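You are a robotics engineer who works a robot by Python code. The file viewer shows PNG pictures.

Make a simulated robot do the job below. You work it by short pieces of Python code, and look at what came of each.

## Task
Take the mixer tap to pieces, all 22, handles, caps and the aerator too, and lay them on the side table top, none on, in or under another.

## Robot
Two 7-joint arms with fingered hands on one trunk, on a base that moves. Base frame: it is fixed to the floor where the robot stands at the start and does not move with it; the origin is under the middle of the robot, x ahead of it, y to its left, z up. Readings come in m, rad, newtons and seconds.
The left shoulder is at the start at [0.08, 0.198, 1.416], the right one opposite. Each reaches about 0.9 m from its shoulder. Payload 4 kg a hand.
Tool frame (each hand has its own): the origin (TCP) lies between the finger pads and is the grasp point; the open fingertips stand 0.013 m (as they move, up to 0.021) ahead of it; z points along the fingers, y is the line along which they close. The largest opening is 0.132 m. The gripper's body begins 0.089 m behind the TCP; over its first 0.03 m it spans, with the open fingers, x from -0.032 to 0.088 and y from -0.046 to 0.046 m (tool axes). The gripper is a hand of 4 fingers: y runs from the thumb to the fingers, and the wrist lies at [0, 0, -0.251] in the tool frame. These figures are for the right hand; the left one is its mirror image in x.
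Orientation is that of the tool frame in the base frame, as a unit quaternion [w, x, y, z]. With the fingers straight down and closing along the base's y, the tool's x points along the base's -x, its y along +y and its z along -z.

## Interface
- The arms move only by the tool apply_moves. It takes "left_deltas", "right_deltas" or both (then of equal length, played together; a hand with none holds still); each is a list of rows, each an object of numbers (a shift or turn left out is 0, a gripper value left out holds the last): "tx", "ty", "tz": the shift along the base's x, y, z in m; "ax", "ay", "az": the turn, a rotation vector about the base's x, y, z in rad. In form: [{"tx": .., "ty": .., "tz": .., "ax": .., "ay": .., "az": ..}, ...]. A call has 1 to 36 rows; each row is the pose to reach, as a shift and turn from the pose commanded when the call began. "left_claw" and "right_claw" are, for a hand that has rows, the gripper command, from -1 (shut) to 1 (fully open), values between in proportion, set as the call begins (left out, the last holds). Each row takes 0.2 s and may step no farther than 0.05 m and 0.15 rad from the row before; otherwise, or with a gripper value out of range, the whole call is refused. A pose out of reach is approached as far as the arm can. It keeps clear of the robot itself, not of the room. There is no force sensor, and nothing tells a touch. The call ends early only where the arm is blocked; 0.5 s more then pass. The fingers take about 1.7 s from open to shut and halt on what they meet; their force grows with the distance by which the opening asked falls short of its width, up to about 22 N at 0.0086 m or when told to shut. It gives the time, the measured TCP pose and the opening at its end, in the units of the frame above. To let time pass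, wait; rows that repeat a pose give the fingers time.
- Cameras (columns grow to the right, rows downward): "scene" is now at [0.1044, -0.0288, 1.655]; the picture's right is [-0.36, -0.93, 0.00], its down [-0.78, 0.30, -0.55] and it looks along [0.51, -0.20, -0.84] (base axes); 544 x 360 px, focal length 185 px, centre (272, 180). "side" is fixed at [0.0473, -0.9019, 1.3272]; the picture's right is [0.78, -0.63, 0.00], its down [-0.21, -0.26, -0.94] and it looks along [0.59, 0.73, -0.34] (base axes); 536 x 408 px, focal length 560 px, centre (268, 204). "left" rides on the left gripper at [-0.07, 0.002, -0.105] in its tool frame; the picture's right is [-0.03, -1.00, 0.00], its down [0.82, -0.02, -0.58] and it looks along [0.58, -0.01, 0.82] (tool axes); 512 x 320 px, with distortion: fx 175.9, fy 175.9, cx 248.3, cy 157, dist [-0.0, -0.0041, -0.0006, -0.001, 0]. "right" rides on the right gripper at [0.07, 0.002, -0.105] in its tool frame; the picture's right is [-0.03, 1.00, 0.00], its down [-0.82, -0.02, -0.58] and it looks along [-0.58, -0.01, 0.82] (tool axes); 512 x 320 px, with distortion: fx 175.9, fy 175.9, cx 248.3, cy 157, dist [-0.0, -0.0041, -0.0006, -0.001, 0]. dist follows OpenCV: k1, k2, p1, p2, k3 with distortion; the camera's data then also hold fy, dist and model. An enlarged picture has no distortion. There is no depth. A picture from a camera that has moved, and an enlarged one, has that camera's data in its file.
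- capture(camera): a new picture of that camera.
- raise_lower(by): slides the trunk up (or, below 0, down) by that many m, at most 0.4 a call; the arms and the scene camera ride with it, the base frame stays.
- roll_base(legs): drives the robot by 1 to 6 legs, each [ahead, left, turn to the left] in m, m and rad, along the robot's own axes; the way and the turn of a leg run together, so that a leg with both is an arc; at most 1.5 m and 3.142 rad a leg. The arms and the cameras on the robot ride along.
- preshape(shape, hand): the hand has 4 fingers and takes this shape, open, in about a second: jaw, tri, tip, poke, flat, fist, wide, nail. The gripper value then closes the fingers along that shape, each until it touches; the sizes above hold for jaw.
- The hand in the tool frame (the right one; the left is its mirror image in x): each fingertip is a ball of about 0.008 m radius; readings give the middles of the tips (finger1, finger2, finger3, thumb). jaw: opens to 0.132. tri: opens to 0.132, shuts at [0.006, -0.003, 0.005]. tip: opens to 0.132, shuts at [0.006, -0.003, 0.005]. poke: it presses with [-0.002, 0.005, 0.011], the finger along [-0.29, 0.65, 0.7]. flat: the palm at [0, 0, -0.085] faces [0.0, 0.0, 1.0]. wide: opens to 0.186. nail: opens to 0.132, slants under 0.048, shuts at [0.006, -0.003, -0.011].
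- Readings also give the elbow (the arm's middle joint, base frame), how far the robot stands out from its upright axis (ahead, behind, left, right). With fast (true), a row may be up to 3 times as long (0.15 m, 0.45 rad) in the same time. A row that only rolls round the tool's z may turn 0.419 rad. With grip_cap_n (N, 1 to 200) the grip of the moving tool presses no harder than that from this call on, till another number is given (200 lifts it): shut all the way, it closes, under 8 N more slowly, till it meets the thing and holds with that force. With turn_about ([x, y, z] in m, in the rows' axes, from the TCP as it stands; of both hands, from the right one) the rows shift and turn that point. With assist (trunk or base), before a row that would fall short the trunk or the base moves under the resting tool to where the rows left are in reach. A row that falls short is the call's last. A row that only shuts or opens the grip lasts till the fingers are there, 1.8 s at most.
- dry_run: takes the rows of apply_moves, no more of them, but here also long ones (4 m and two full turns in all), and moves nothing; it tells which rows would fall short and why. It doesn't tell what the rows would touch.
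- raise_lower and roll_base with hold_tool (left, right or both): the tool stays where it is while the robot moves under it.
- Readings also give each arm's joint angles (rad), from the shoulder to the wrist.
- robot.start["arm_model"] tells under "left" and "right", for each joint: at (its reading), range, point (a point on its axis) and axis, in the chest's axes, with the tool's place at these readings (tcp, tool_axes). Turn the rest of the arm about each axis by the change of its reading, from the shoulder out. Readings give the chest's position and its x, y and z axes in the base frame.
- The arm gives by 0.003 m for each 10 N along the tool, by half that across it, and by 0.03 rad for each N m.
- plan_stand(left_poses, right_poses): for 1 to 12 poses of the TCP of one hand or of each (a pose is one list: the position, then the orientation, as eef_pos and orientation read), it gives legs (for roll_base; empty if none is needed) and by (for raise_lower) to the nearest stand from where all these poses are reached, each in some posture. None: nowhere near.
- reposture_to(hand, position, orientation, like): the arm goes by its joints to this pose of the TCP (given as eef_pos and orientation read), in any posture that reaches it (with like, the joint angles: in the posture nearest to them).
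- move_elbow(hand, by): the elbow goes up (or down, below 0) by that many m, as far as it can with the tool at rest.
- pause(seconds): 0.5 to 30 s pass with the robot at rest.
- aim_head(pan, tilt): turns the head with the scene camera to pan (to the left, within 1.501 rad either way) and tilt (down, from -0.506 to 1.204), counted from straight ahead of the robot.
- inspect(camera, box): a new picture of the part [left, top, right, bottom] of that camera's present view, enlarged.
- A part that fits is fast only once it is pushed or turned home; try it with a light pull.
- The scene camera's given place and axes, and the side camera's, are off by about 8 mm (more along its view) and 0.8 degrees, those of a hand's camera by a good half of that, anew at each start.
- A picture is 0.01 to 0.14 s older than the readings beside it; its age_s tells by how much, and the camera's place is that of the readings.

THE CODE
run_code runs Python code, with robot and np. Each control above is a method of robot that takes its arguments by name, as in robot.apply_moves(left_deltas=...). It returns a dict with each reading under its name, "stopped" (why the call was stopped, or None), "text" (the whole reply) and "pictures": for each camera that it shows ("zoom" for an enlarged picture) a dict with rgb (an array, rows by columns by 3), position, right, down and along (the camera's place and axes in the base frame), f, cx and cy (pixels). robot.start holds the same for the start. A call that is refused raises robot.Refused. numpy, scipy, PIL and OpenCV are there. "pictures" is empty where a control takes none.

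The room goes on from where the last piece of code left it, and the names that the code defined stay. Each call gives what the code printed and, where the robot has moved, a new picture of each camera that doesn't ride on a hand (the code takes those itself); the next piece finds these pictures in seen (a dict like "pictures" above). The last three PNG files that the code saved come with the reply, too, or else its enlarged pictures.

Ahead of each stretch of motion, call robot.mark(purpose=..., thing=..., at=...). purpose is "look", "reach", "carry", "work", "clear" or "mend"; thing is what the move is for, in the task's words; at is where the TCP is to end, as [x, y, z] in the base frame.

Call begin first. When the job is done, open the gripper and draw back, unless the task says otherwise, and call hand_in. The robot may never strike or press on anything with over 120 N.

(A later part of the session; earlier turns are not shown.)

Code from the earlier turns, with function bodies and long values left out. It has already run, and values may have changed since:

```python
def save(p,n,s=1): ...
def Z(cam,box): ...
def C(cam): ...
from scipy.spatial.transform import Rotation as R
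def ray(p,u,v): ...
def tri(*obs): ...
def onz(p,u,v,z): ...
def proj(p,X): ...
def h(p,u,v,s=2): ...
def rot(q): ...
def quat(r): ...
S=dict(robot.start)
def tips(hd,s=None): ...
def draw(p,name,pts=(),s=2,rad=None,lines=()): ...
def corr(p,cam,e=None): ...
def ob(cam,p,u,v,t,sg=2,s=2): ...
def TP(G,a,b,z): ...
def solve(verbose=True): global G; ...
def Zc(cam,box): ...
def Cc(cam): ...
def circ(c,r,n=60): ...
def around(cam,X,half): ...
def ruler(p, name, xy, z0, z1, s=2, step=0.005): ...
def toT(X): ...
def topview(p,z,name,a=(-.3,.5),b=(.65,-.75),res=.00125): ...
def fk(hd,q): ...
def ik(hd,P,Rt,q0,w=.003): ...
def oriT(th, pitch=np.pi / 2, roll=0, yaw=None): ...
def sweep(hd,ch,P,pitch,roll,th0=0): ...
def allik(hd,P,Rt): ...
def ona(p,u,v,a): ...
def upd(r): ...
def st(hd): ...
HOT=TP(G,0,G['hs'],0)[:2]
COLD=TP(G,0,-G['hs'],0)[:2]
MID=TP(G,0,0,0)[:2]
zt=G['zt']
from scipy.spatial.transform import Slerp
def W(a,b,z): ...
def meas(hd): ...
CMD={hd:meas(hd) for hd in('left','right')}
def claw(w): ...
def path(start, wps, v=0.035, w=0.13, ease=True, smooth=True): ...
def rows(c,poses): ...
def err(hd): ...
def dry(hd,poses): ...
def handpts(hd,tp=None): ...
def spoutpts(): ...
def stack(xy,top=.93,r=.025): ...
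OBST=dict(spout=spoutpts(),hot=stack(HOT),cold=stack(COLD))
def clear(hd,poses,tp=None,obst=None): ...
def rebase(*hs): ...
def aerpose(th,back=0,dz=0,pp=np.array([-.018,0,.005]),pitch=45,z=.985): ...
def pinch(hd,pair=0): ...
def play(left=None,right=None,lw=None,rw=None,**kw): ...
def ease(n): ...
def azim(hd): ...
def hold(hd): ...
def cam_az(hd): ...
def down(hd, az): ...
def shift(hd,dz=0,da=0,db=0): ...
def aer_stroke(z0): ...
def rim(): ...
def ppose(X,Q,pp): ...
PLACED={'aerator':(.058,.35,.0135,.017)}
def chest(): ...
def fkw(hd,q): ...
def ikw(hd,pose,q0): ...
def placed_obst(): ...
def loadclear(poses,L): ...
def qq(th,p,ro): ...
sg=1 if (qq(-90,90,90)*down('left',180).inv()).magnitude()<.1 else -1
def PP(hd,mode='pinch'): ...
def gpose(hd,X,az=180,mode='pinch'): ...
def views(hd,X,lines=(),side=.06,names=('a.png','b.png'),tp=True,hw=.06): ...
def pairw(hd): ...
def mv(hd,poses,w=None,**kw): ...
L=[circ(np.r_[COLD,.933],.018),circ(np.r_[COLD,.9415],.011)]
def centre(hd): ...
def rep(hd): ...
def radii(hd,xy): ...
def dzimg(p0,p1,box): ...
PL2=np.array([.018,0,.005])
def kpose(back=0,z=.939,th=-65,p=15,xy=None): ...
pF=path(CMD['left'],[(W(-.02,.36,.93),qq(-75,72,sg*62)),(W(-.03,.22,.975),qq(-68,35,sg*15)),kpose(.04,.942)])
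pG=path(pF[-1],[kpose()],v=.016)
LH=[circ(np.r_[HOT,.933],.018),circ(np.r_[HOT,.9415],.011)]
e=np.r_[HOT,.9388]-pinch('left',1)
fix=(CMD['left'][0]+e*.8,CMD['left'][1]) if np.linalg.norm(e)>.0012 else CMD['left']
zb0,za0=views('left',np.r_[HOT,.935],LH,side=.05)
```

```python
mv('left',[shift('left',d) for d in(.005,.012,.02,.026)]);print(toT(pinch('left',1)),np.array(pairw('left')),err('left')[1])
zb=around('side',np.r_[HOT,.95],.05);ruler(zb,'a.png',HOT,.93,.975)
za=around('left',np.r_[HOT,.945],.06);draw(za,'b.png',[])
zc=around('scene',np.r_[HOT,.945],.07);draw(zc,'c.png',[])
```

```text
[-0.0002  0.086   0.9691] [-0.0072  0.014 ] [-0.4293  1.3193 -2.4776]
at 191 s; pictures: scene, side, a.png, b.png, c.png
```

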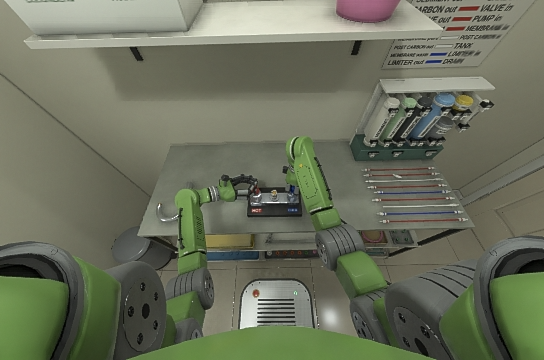

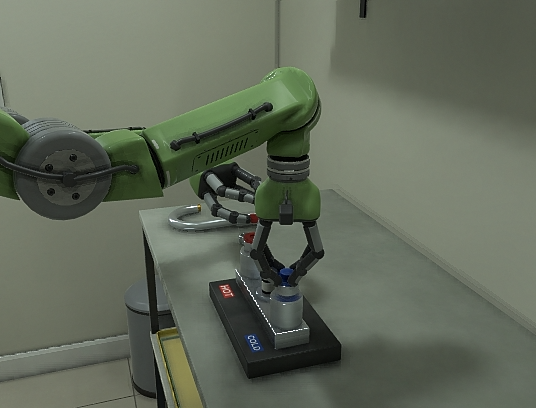

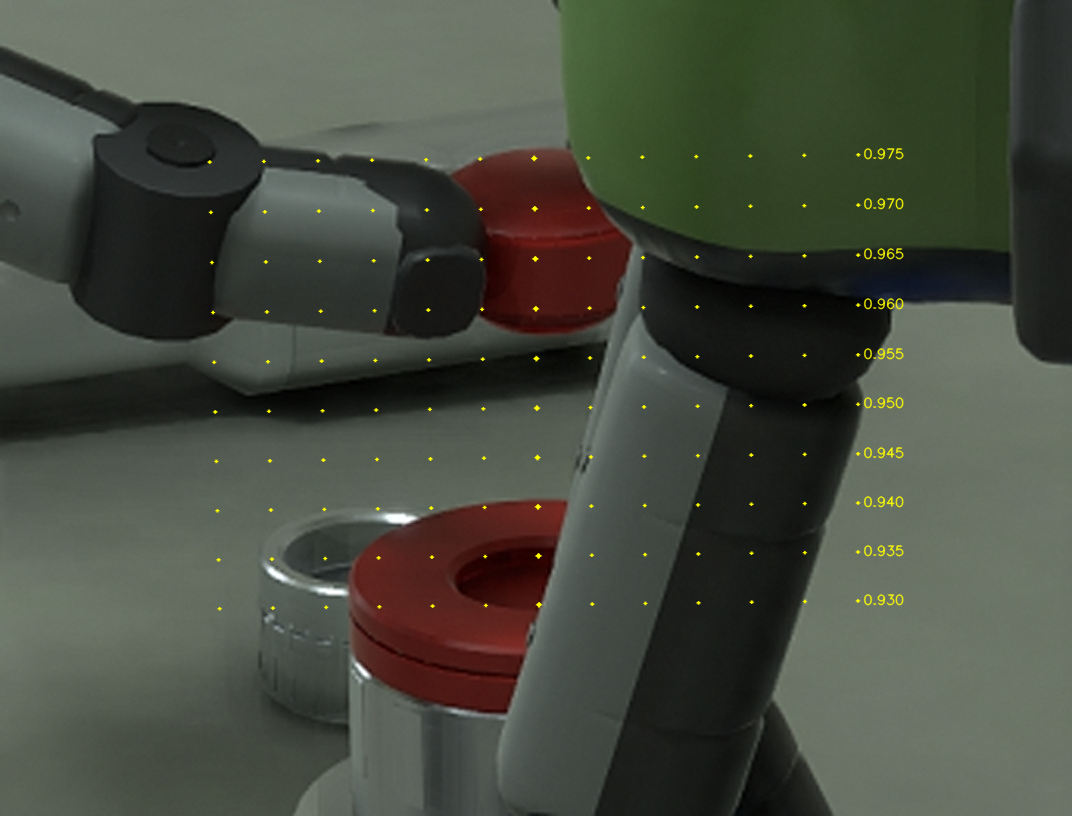

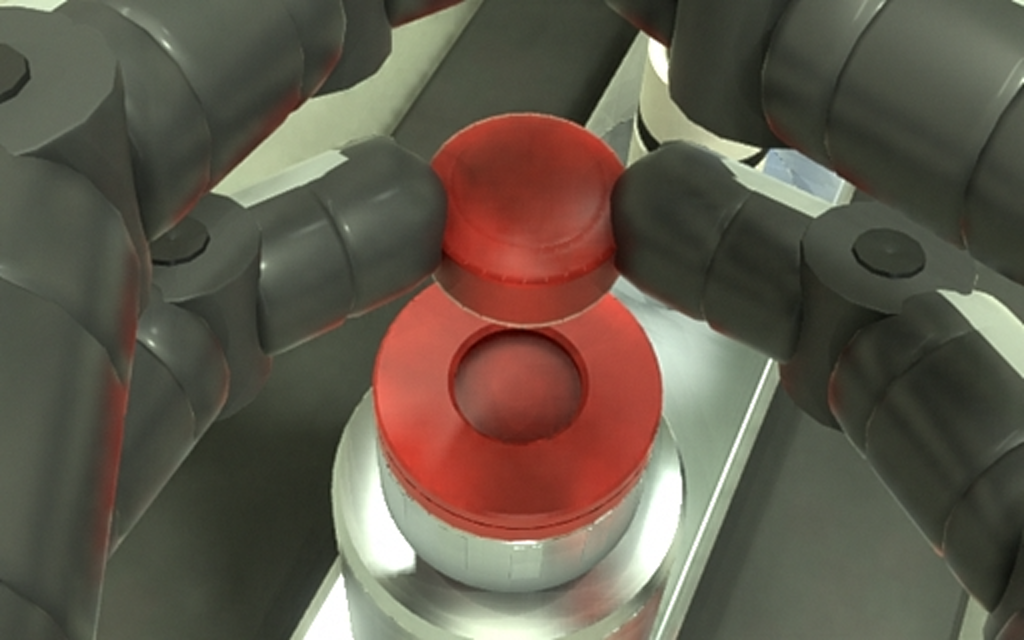

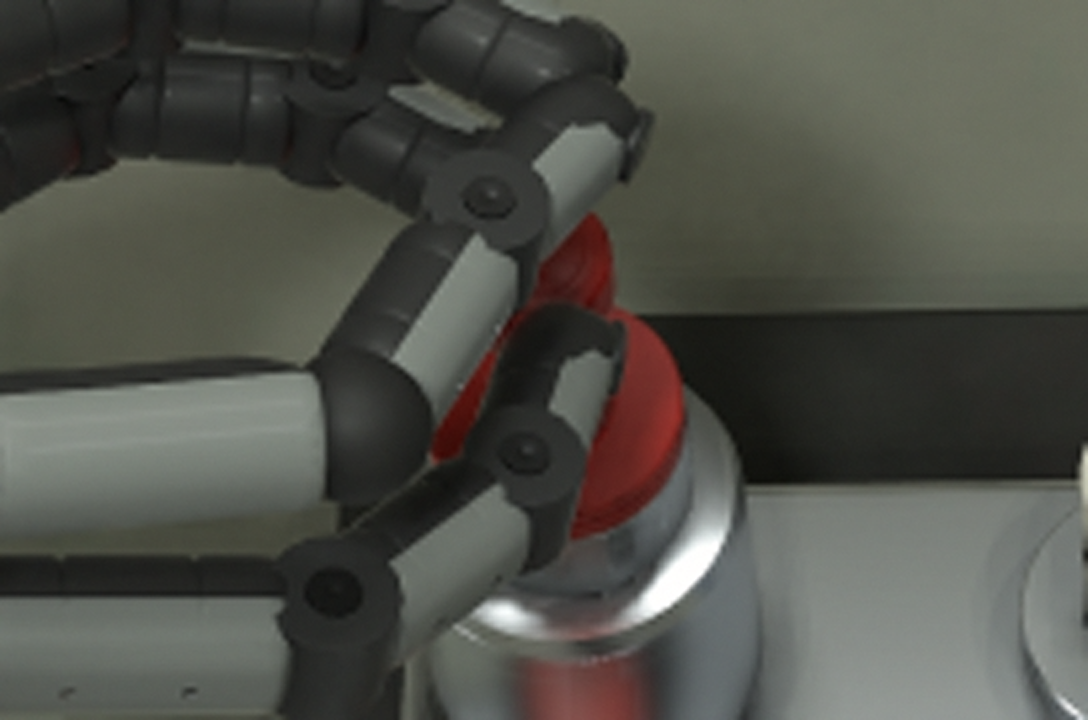

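```python
def cappose(X,th,p): return ppose(X,qq(th,p,0),PL2)
tC=W(-.10,.19,zt+.0125)
pH=path(CMD['left'],[cappose(W(-.04,.135,.955),-60,18),cappose(W(-.095,.185,.87),-50,25),cappose(tC+[0,0,.012],-48,25)])
pH+=path(pH[-1],[cappose(tC,-48,25)],v=.007)
def corners():
    return np.array([np.r_[W(a,b,zt+.018),.01] for a in np.linspace(-.064,.063,14) for b in np.linspace(-.119,.119,25)]+[np.r_[W(a,b,.851),.01] for a in (-.017,0,.017) for b in np.linspace(-.102,.102,21)])
OBST['base']=corners()
print(clear('left',pH));dry('left',pH)
robot.mark(purpose='carry',thing='hot cap',at=[float(a) for a in pH[-1][0]])
pRp=[shift('right',d) for d in(-.004,-.008,-.011,-.0125,-.0125,-.009,-.005)]
play(left=pH,right=pRp)
rep('left');rep('right');print(toT(pinch('left',1)))
zb=around('side',tC,.06);draw(zb,'a.png',tips('left'),rad=.008,lines=[circ(W(-.1,.19,zt),.0072)])
zb=around('side',np.r_[COLD,.93],.05);draw(zb,'b.png',tips('right'),rad=.008,lines=L)
```

```text
[26 35 53 68 78 61 30 17 13  7  5]
every row is in reach
left fingertips at the last pose, as now bent (base frame): [[0.558, -0.066, 0.848], [0.563, -0.045, 0.816], [0.534, -0.056, 0.816], [0.548, -0.069, 0.849]]
left pinch [-0.0921  0.1787  0.8487] centre [-0.0971  0.1851  0.8325] pairs [-0.0072  0.014 ] err [-0.8  0.4 -1.4] t 195.9
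right pinch [-0.0094 -0.1017  0.9364] centre [-0.0015 -0.0847  0.9357] pairs [0.0065 0.004 ] err [-0.3  0.1  1.5] t 195.9
[-0.102   0.1915  0.8164]
at 198 s; pictures: scene, side, a.png, b.png
```

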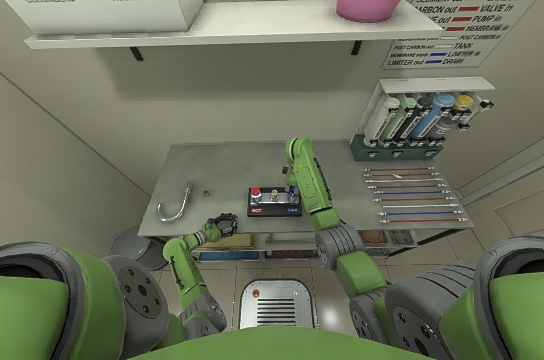

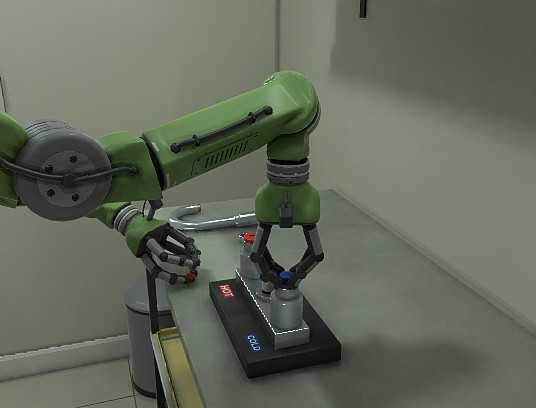

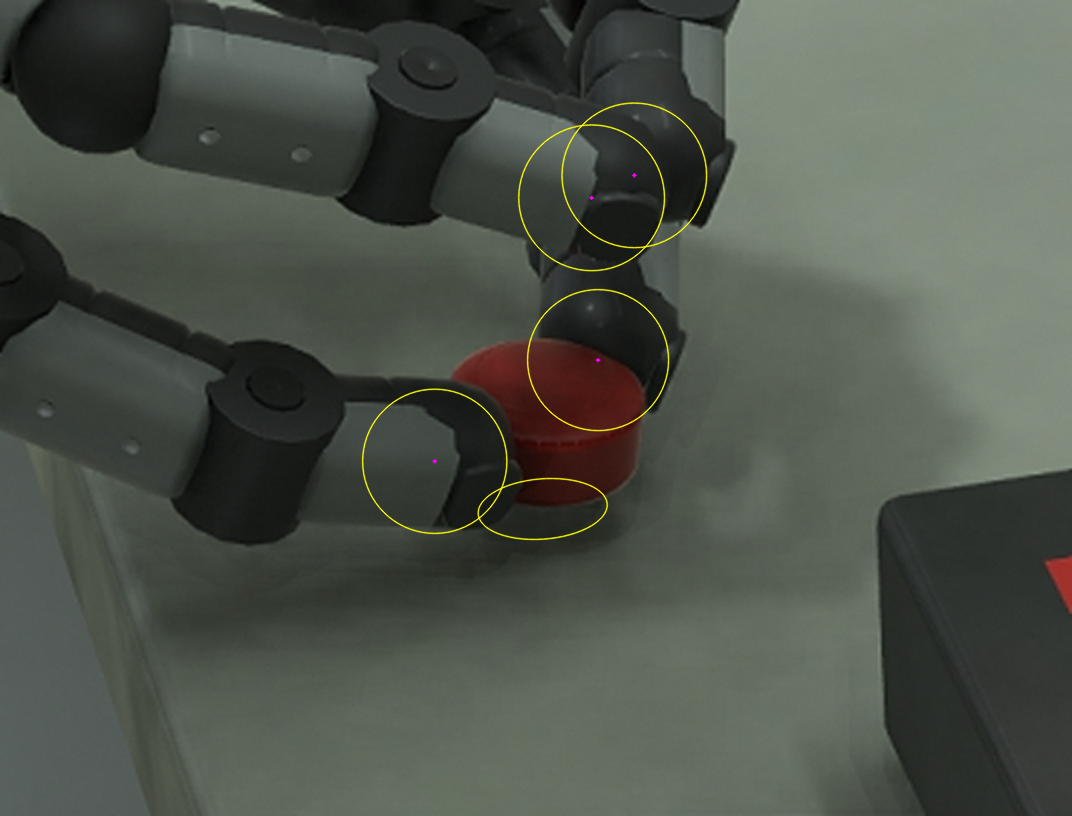

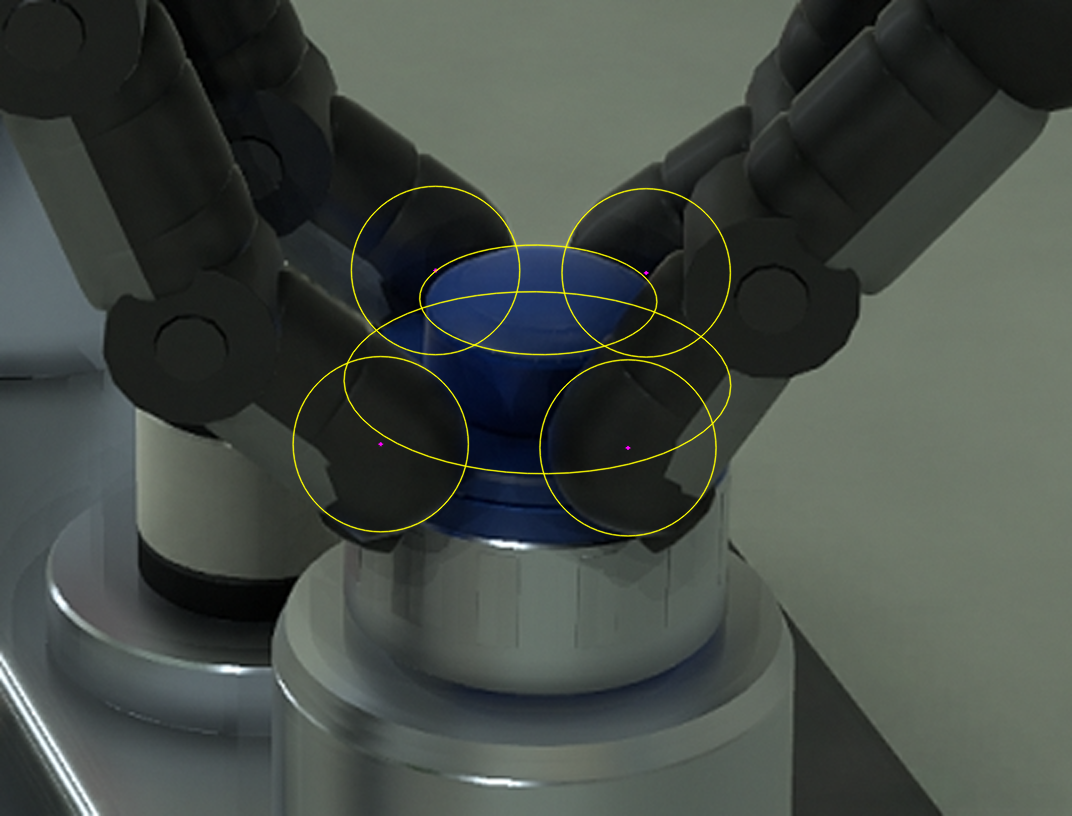

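```python
PLACED['hot cap']=(-.10,.19,.011,.012)
robot.mark(purpose='clear',thing='hot cap',at=[float(a) for a in shift('left',.04)[0]])
play(left=[shift('left',-.001)],right=hold('right'),lw=.04,rw=.04)
k0=kpose(0,.9392,-48,17,COLD)
pI=path(CMD['left'],[shift('left',.045,-.005,.005),cappose(W(-.10,.13,.945),-45,22),cappose(W(-.075,.01,.96),-46,18),kpose(.035,.942,-48,17,COLD)])
pI+=path(pI[-1],[k0],v=.016)
pJ=path(CMD['right'],[shift('right',.035),gpose('right',W(0,-.16,.985),250,'jaw'),gpose('right',W(0.0,-.29,.985),250,'jaw')])
print(len(pI),len(pJ),clear('left',pI));dry('left',pI)
robot.mark(purpose='reach',thing='cold cap',at=[float(a) for a in k0[0]])
play(left=pI,right=pJ)
print(toT(pinch('left',1)),err('left'))
_=views('left',np.r_[COLD,.935],L,side=.05)
```

```text
16 8 [22 55 86 87 76 59 48 49 50 34 29 24 18 10  5  3]
left hand would fall short: row 6, 7, 8, 9, 10, 11 (row 6: the arm would meet the robot's body; short by 0.017 m and 0.017 rad; another posture of the arm reaches the last pose; with assist the robot looks for a place from which the rows are in reach)
left fingertips at the last pose, as now bent (base frame): [[0.571, -0.345, 0.972], [0.567, -0.335, 0.938], [0.515, -0.355, 0.938], [0.519, -0.365, 0.973]]
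STOPPED: stopped in row 4 (left hand): the arm was blocked (arm near the robot's body); the commanded pose is now the measured one
MSG ["stopped in row 4 (left hand): the arm was blocked (arm near the robot's body); the commanded pose is now the measured one"]
OFF left [ 0.006   0.2956 -0.0753] 0.14303586632826581
OFF right [ 0.0697  0.1754 -0.0113] 0.0028333267443461517
Traceback (most recent call last):
  File "code63", line 11, in <module>
    play(left=pI,right=pJ)
    ~~~~^^^^^^^^^^^^^^^^^^
  File "code24", line 17, in play
    if r.get('stopped') or bad or any('short' in l for l in extra): raise RuntimeError('move did not complete')
                                                                    ^^^^^^^^^^^^^^^^^^^^^^^^^^^^^^^^^^^^^^^^^^^
RuntimeError: move did not complete
at 201 s; pictures: scene, side
```

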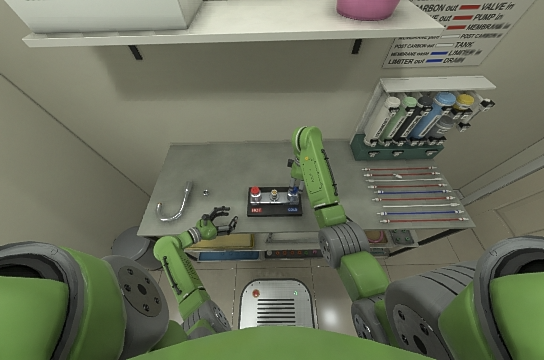

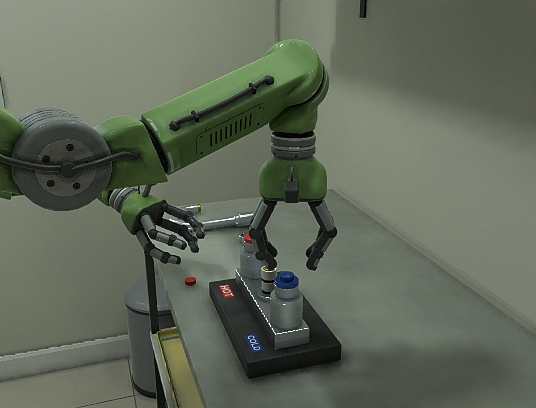

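```python
rebase('left','right');st('left');st('right');print(toT(S['left_elbow']),S['chest position'])
def dry(hd,poses,quiet=False):
    k=max(1,int(np.ceil(len(poses)/36)));pp=poses[::-1][::k][::-1]
    t=robot.dry_run(**{hd+'_deltas':rows(CMD[hd],pp)})['text'].split('\n')[0];ok=t.startswith('every row')
    if not ok or not quiet: print(hd,t[:260])
    return ok
k0=kpose(0,.9392,-65,17,COLD)
pI=path(CMD['left'],[cappose(W(-.05,.15,.965),-62,22),cappose(W(-.035,.04,.975),-64,18),kpose(.035,.944,-65,17,COLD)])
pI+=path(pI[-1],[k0],v=.016)
print(clear('left',pI));dry('left',pI)
```

```text
left T [-0.102   0.1924  0.8826] w 0.0397 q [ 0.74 -0.66  0.78  1.2   1.69 -1.76  0.33] t 200.6
right T [ 0.0008 -0.1013  0.9787] w 0.0399 q [-0.22 -0.09  1.09  0.9   2.2   2.44 -0.37] t 200.6
[-0.4739  0.166   1.0988] [0.0954, -0.0772, 1.3946]
[69 89 83 67 44 29 30 37 34 30 25 19 11  5  3]
left every row is in reach
at 201 s; pictures: scene, side
```

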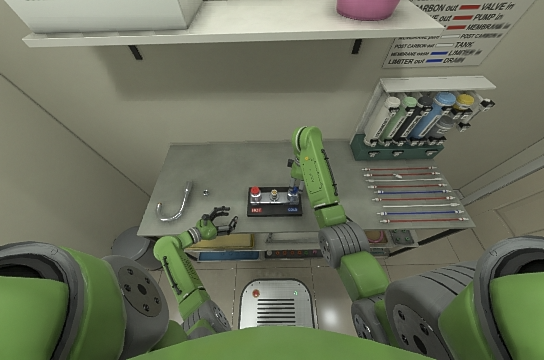

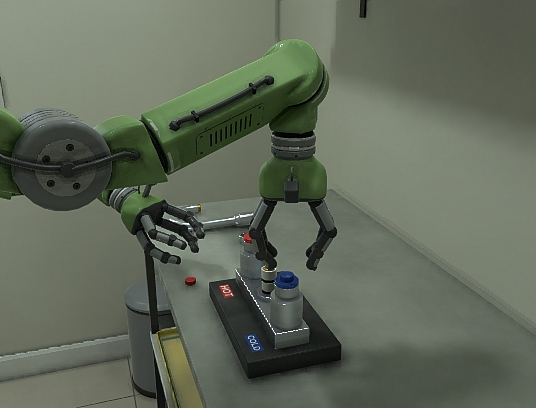

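```python
_hp=handpts
def handpts(hd,tp=None):
    m=-1 if hd=='left' else 1
    return np.vstack([_hp(hd,tp),[[-.04*m,y,z,.014] for y in(-.008,.008) for z in(-.132,-.15)]])
print(clear('left',pI))
pJ=path(CMD['right'],[gpose('right',W(0.0,-.29,.985),250,'jaw')])
if dry('right',pJ):
    robot.mark(purpose='reach',thing='cold cap',at=[float(a) for a in k0[0]])
    play(left=pI,right=pJ)
    print(toT(pinch('left',1)),err('left'))
    _=views('left',np.r_[COLD,.935],L,side=.05)
```

```text
[69 89 83 67 44 29 30 37 34 30 25 19 11  5  3]
right every row is in reach
[-0.0006 -0.083   0.9404] ('err mm', array([-0.8659,  1.3257,  1.7247]), 'rad', array([ 0.0067, -0.0033,  0.0018]))
at 205 s; pictures: scene, side, a.png, b.png
```

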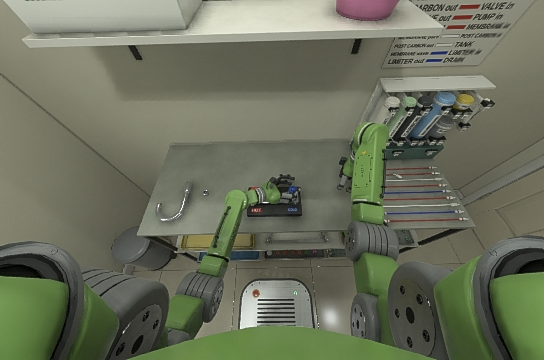

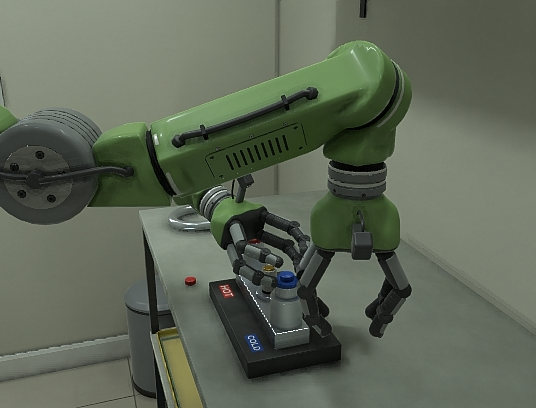

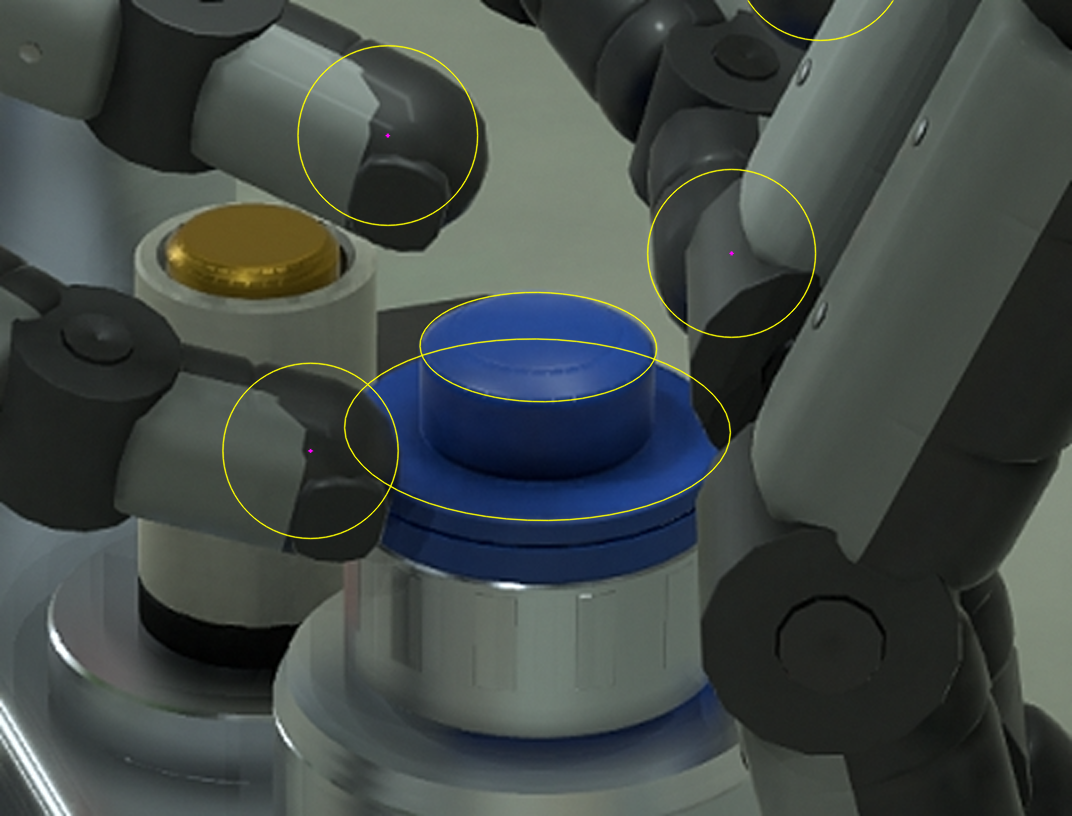

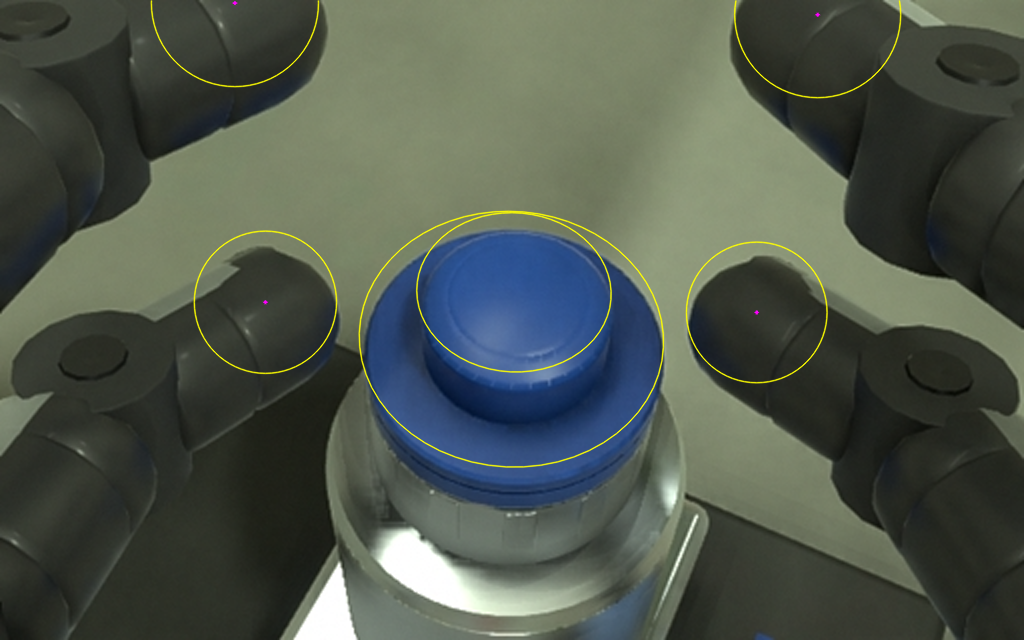

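```python
e=np.r_[COLD,.9388]-pinch('left',1)
fix=(CMD['left'][0]+e*.9,CMD['left'][1])
robot.mark(purpose='work',thing='cold cap',at=[float(a) for a in fix[0]+[0,0,.026]])
mv('left',[fix]*7,0,grip_cap_n=200);print(toT(pinch('left',1)),np.array(pairw('left')))
mv('left',[shift('left',d) for d in(.002,.004,.007,.012,.019,.026)]);print(toT(pinch('left',1)),np.array(pairw('left')),err('left')[1])
_=views('left',np.r_[COLD,.945],[],side=.055)
```

```text
[ 0.001  -0.0865  0.9378] [-0.0032  0.0301]
[-0.0005 -0.084   0.9628] [-0.0051  0.0148] [ 0.1712  1.228  -1.3447]
at 208 s; pictures: scene, side, a.png, b.png
```

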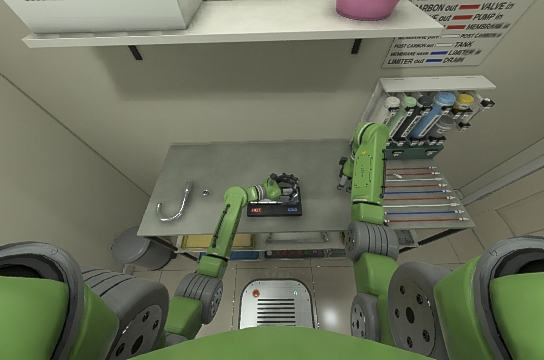

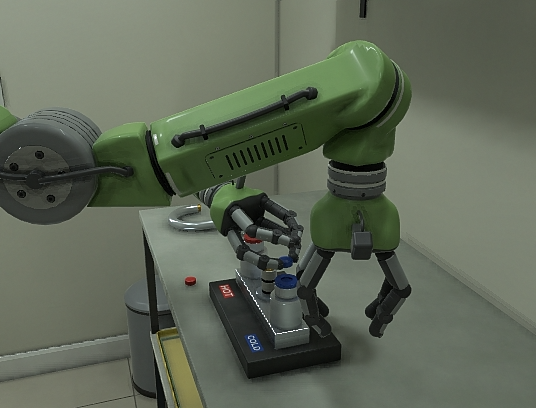

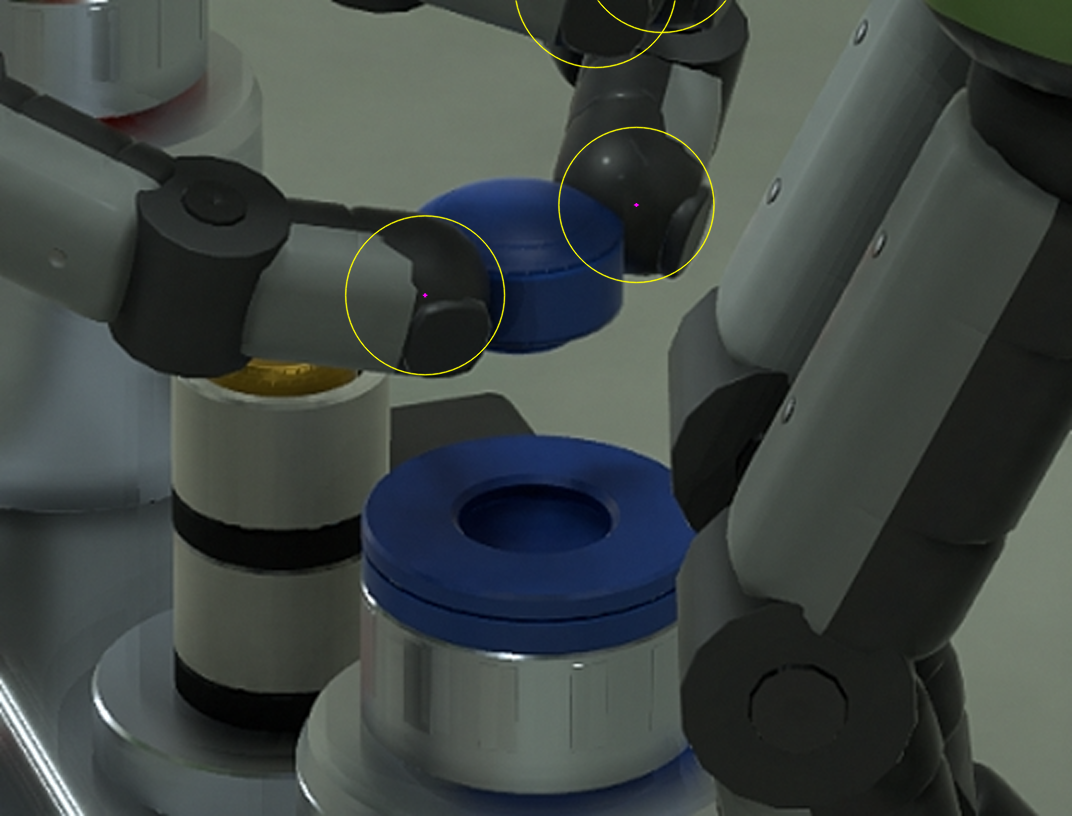

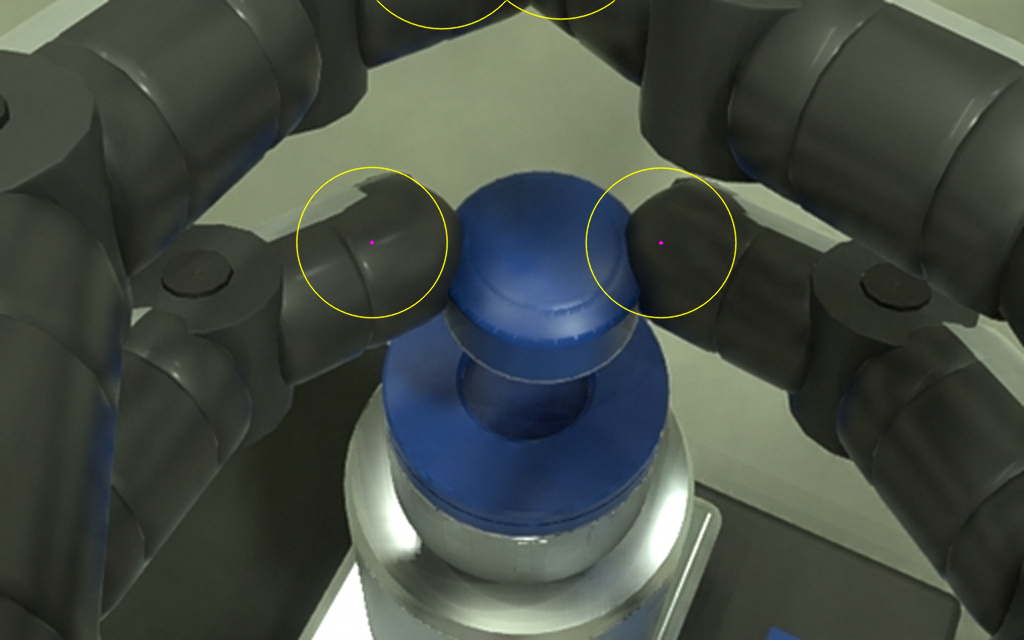

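```python
tC=W(-.015,.195,zt+.0108)
pH=path(CMD['left'],[cappose(W(-.035,.02,.98),-65,18),cappose(W(-.035,.14,.965),-65,21),cappose(W(-.018,.193,.875),-62,25),cappose(tC+[0,0,.012],-62,25)])
pH+=path(pH[-1],[cappose(tC,-62,25)],v=.007)
pK=path(CMD['right'],[gpose('right',W(0,-.12,.975),250,'jaw'),gpose('right',np.r_[COLD,.95],250,'jaw')],v=.03)
pK+=path(pK[-1],[gpose('right',np.r_[COLD,.921],250,'jaw')],v=.014)
pK=hold('right')*2+pK
print(len(pH),len(pK),clear('left',pH))
if dry('left',pH) and dry('right',pK):
    robot.mark(purpose='carry',thing='cold cap',at=[float(a) for a in pH[-1][0]])
    play(left=pH,right=pK)
    print(toT(pinch('left',1)),err('left')[1]);rep('right')
    za=around('left',tC,.06);draw(za,'c.png',tips('left'),rad=.008)
    _=views('right',np.r_[COLD,.92],L,side=.05)
```

```text
16 15 [26 47 47 45 38 33 41 56 60 59 61 28 15 12  6  3]
left every row is in reach
right every row is in reach
[-0.0175  0.1951  0.8162] [-1.3558 -0.7641  0.3601]
right pinch [-0.007  -0.1027  0.9203] centre [-0.0005 -0.0858  0.9205] pairs [0.0394 0.0394] err [-0.7 -0.9 -0.4] t 212.8
at 213 s; pictures: scene, side, c.png, a.png, b.png
```

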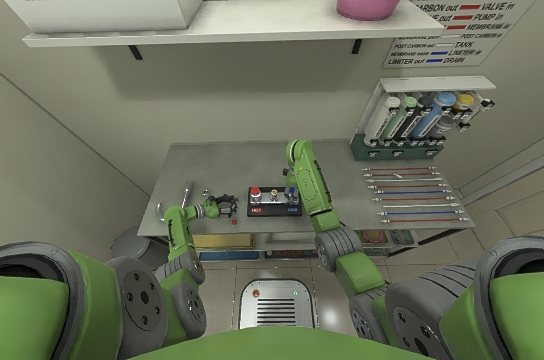

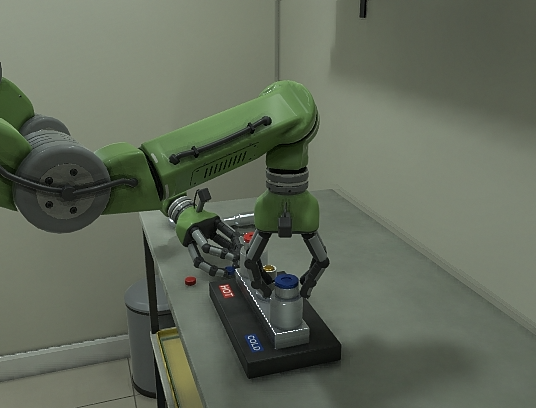

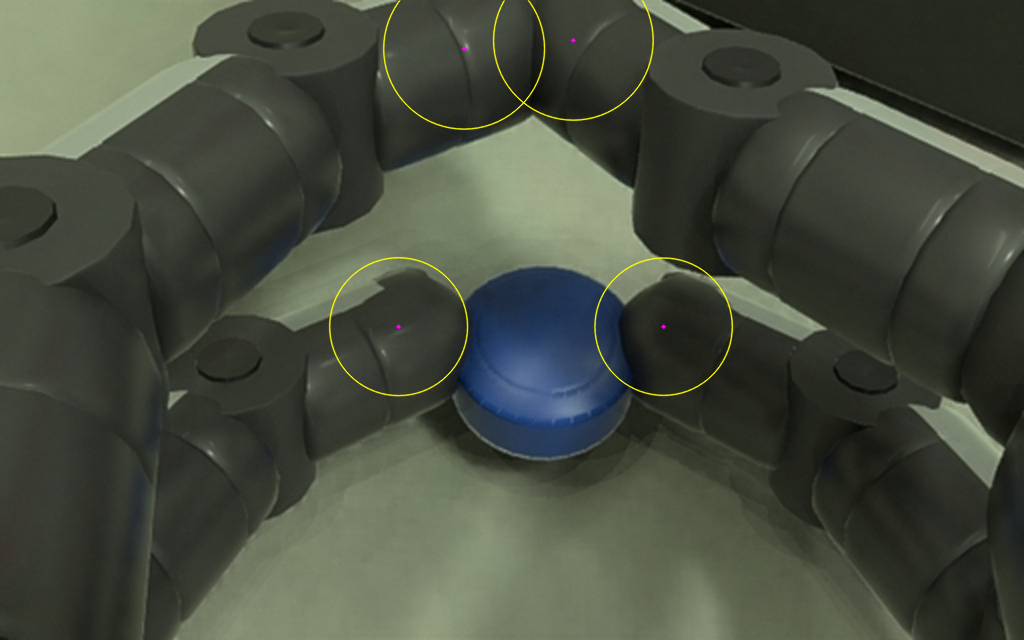

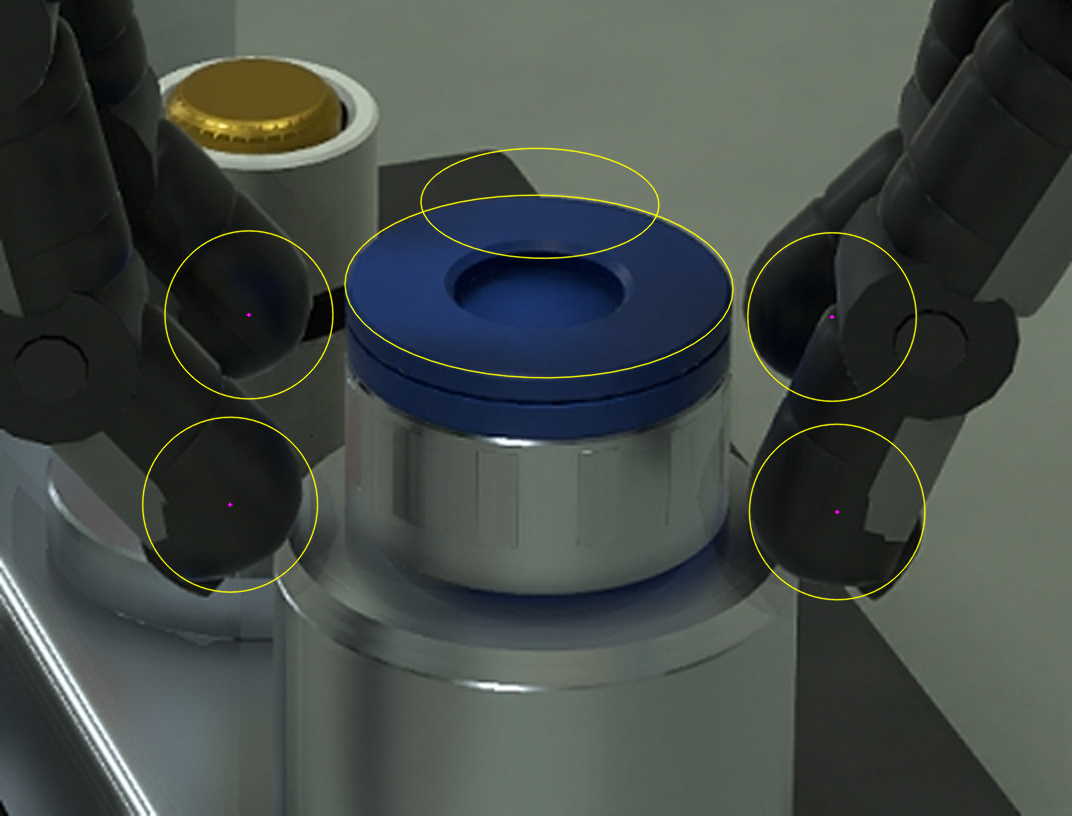

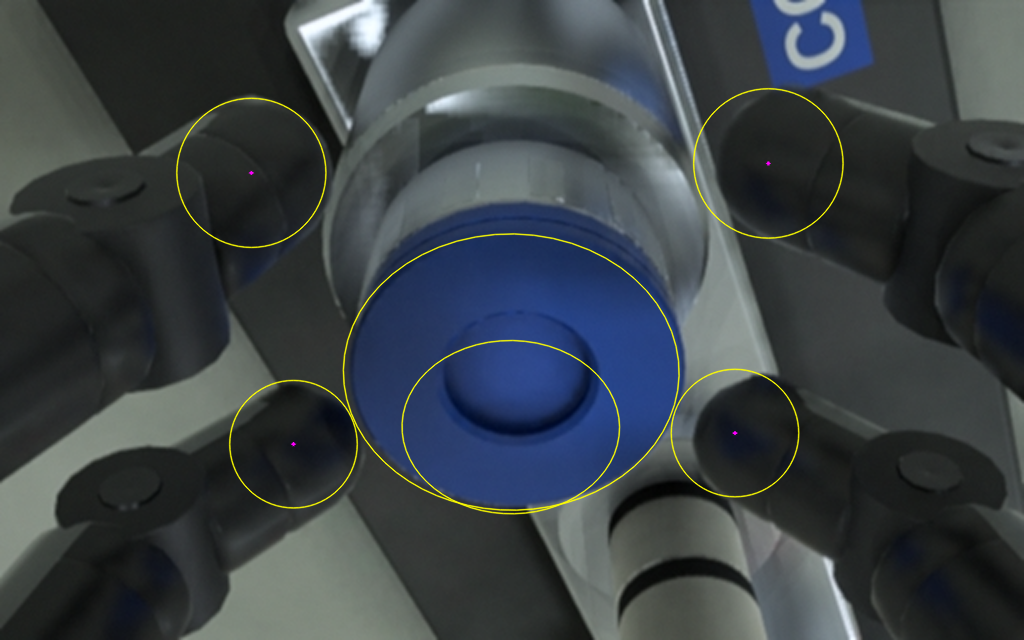

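```python
PLACED['cold cap']=(-.016,.195,.011,.012)
robot.mark(purpose='work',thing='cold handle',at=[float(a) for a in shift('right',.04)[0]])
play(left=[shift('left',-.0015)]*5,right=[shift('right',0,.0005,.0008)]*5,lw=.04,rw=0,grip_cap_n=200);rep('right')
pL=path(CMD['left'],[shift('left',.04,-.002,.004),(W(-.02,.235,.93),qq(-75,55,sg*35))],v=.03)
pRr=[shift('right',d) for d in(.002,.005,.009,.016,.025,.034,.04)]
if dry('left',pL,1):
    play(left=pL,right=pRr);rep('right')
    zb=around('side',np.r_[COLD,.93],.06);ruler(zb,'a.png',COLD,.90,.965)
    za=around('right',np.r_[COLD,.92],.06);draw(za,'b.png',[])
    za=Zc('left',[130,60,390,222]);draw(za,'c.png',[])
```

```text
right pinch [-0.0068 -0.1029  0.9202] centre [-0.0002 -0.086   0.9201] pairs [0.0099 0.0126] err [-0.4 -1.9 -0.8] t 214.2
right pinch [-0.0085 -0.1015  0.9625] centre [-0.0008 -0.0843  0.9624] pairs [0.0061 0.0082] err [-0.2 -0.2  0.1] t 216.5
at 217 s; pictures: scene, side, a.png, b.png, c.png
```

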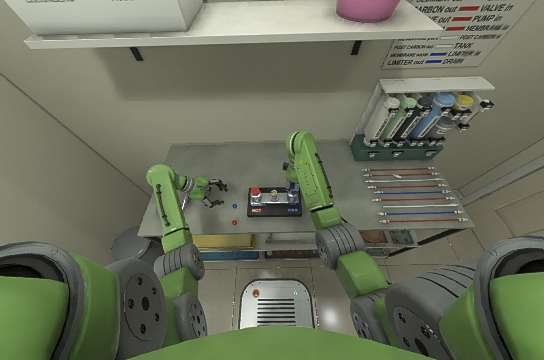

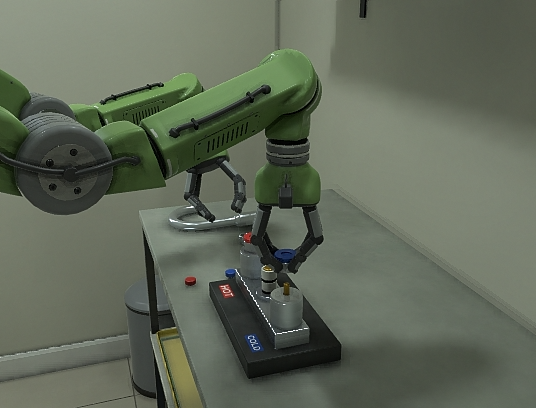

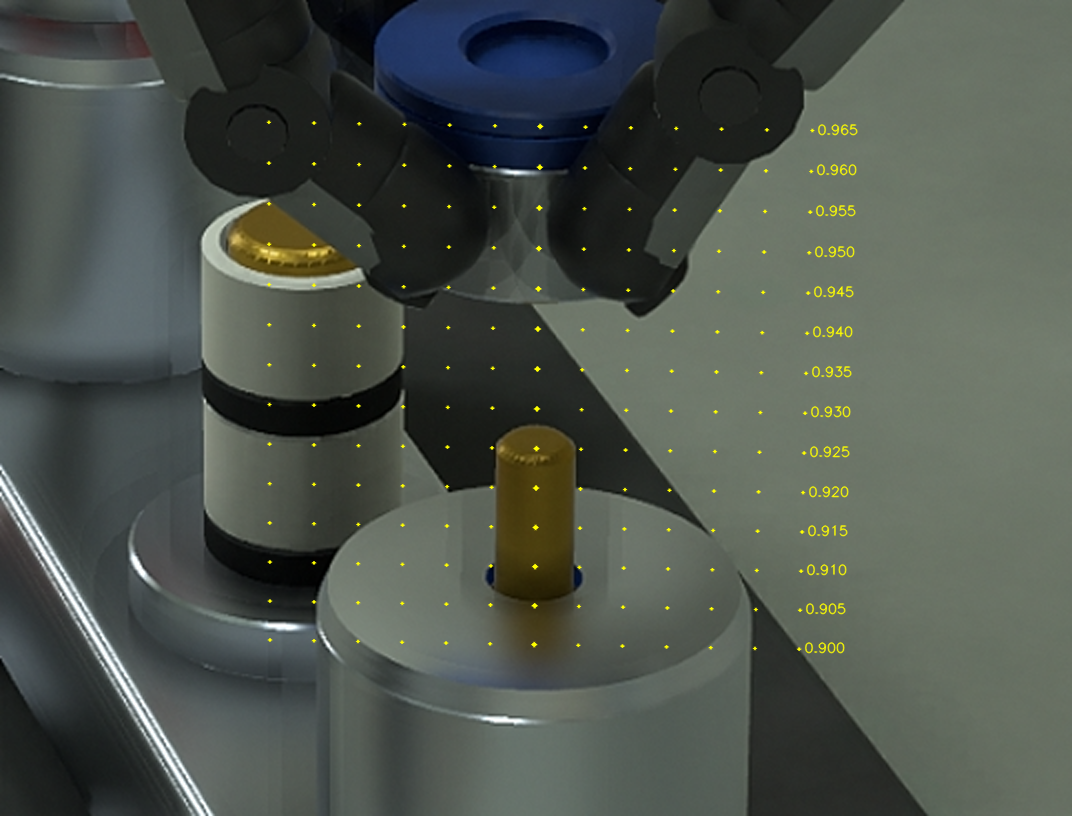

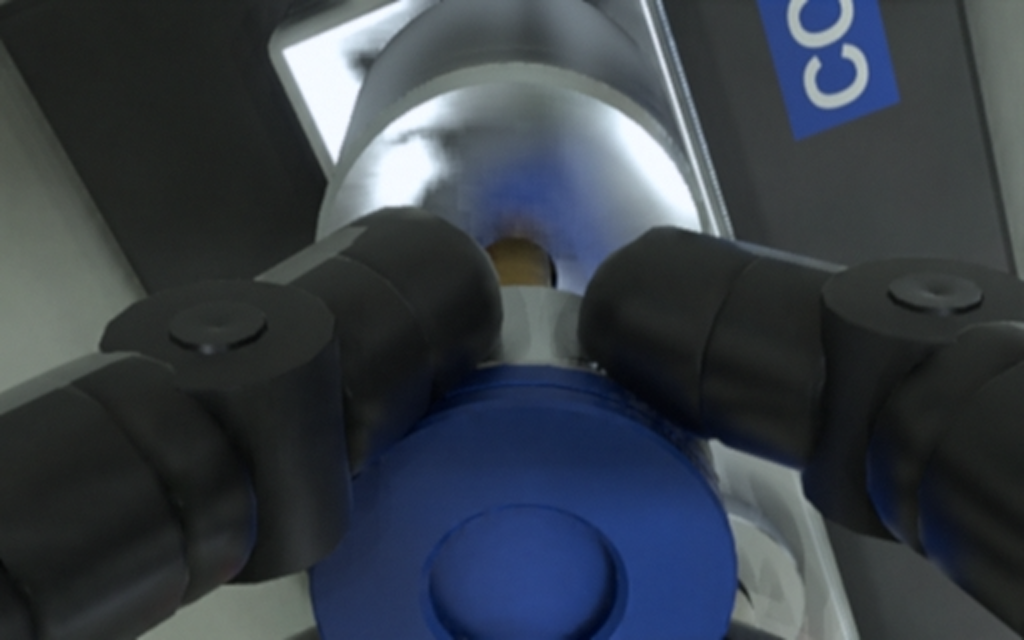

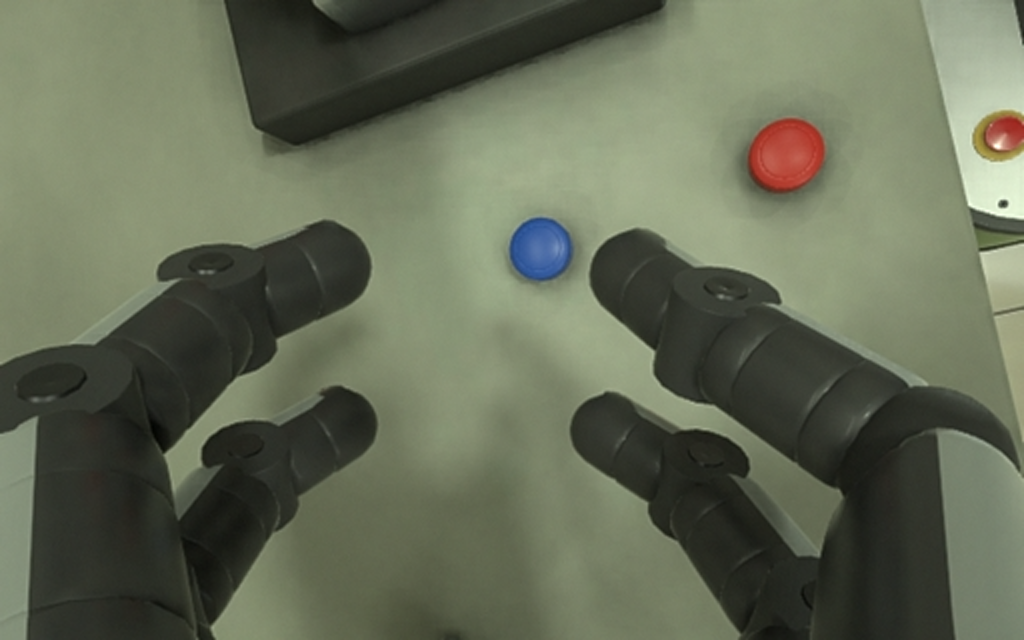

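```python
def gp_now(hd,mode): return CMD[hd][0]+CMD[hd][1].apply(PP(hd,mode))
def carry(hd,a,b,dz,az,mode,over=.045,top=None):
    X0=toT(gp_now(hd,mode));X1=np.array([a,b,zt+dz]);top=top or X0[2]+.003
    Q0=CMD[hd][1];Q1=down(hd,az);sl=Slerp([0,1],R.concatenate([Q0,Q1]))
    d=np.linalg.norm(X1[:2]-X0[:2]);u=min(.8,max(.5,(.16-abs(X0[1]))/max(1e-3,abs(X1[1]-X0[1]))))
    m=X0+(X1-X0)*u;m[2]=top-.02*(d>.2)
    n=X0+(X1-X0)*.97;n[2]=X1[2]+over
    pp=path(CMD[hd],[ppose(W(*m),sl(.6),PP(hd,mode)),ppose(W(*n),Q1,PP(hd,mode)),ppose(W(*X1)+[0,0,.014],Q1,PP(hd,mode))],v=.038)
    return pp+[ppose(W(*X1)+[0,0,e],Q1,PP(hd,mode)) for e in(.005,0)]
def approach(hd,xy,z,az,mode,lift=.0,hover=None,start=None):
    st_=start or CMD[hd];pp_=PP(hd,mode);X0=toT(st_[0]+st_[1].apply(pp_));X1=toT(np.r_[xy,z]);hover=hover or z+.035
    Q1=down(hd,az);sl=Slerp([0,1],R.concatenate([st_[1],Q1]));wp=[]
    if lift: wp.append((st_[0]+[0,0,lift],st_[1]))
    m=X0+(X1-X0)*.55;m[2]=hover+.004
    wp+=[ppose(W(*m),sl(.7),pp_),ppose(np.r_[xy,hover-.006],Q1,pp_)]
    pp=path(st_,wp,v=.038)
    return pp+path(pp[-1],[ppose(np.r_[xy,z],Q1,pp_)],v=.016)
def allobst(skip=()):
    o={k:v for k,v in OBST.items() if k not in skip};o['p']=placed_obst();return o
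def cyl(xy,r,z0,z1):
    if r<=.008: return np.array([np.r_[xy,z,r] for z in np.arange(z1-r,z0-r,-.004)])
    return np.array([np.r_[xy+(r-.004)*np.array([np.cos(t),np.sin(t)]),z,.004] for t in np.arange(0,6.28,.35) for z in np.arange(z1-.004,z0,-.006)]+[np.r_[xy,z1-.004,.004]])
OBST['cold']=np.vstack([cyl(COLD,.0245,.861,.9085),cyl(COLD,.0045,.9,.9265)]);OBST['hot']=np.vstack([cyl(HOT,.0245,.861,.9085),cyl(HOT,.018,.91,.933)]);OBST['mid']=np.vstack([cyl(MID,.021,.861,.869),cyl(MID,.0123,.869,.912)])
def placed_obst(): return np.vstack([cyl(W(a,b,0)[:2],r,zt,zt+max(hh,.005)) for a,b,r,hh in PLACED.values()])
pR=carry('right',.06,-.41,.0105,250,'jaw')
pL=approach('left',HOT,.921,150,'jaw',hover=.965)
pL=hold('left')+pL
print(len(pR),len(pL),clear('right',pR,obst=allobst()),clear('left',pL,obst=allobst()))
if dry('left',pL) and dry('right',pR):
    robot.mark(purpose='carry',thing='cold handle',at=[float(a) for a in pR[-1][0]])
    play(left=pL,right=pR);rep('left');rep('right')
    _=views('left',np.r_[HOT,.92],LH[:1],side=.05)
    za=around('right',centre('right'),.06);draw(za,'c.png',[])
```

```text
14 21 [ 28  38  58  82 111 127 116 102  84  61  31  18   9   4] [96 99 94 89 83 78 72 66 61 56 47 40 33 30 26 24 24 18 10  7  7]
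left every row is in reach
right every row is in reach
left pinch [-0.017   0.0936  0.9201] centre [-0.001   0.0847  0.9201] pairs [0.039 0.04 ] err [-0.5  0.  -1.4] t 221.8
right pinch [ 0.0506 -0.4282  0.8158] centre [ 0.059  -0.4109  0.8155] pairs [0.0026 0.0062] err [ 0.  -0.1 -0.9] t 221.8
at 222 s; pictures: scene, side, a.png, b.png, c.png
```

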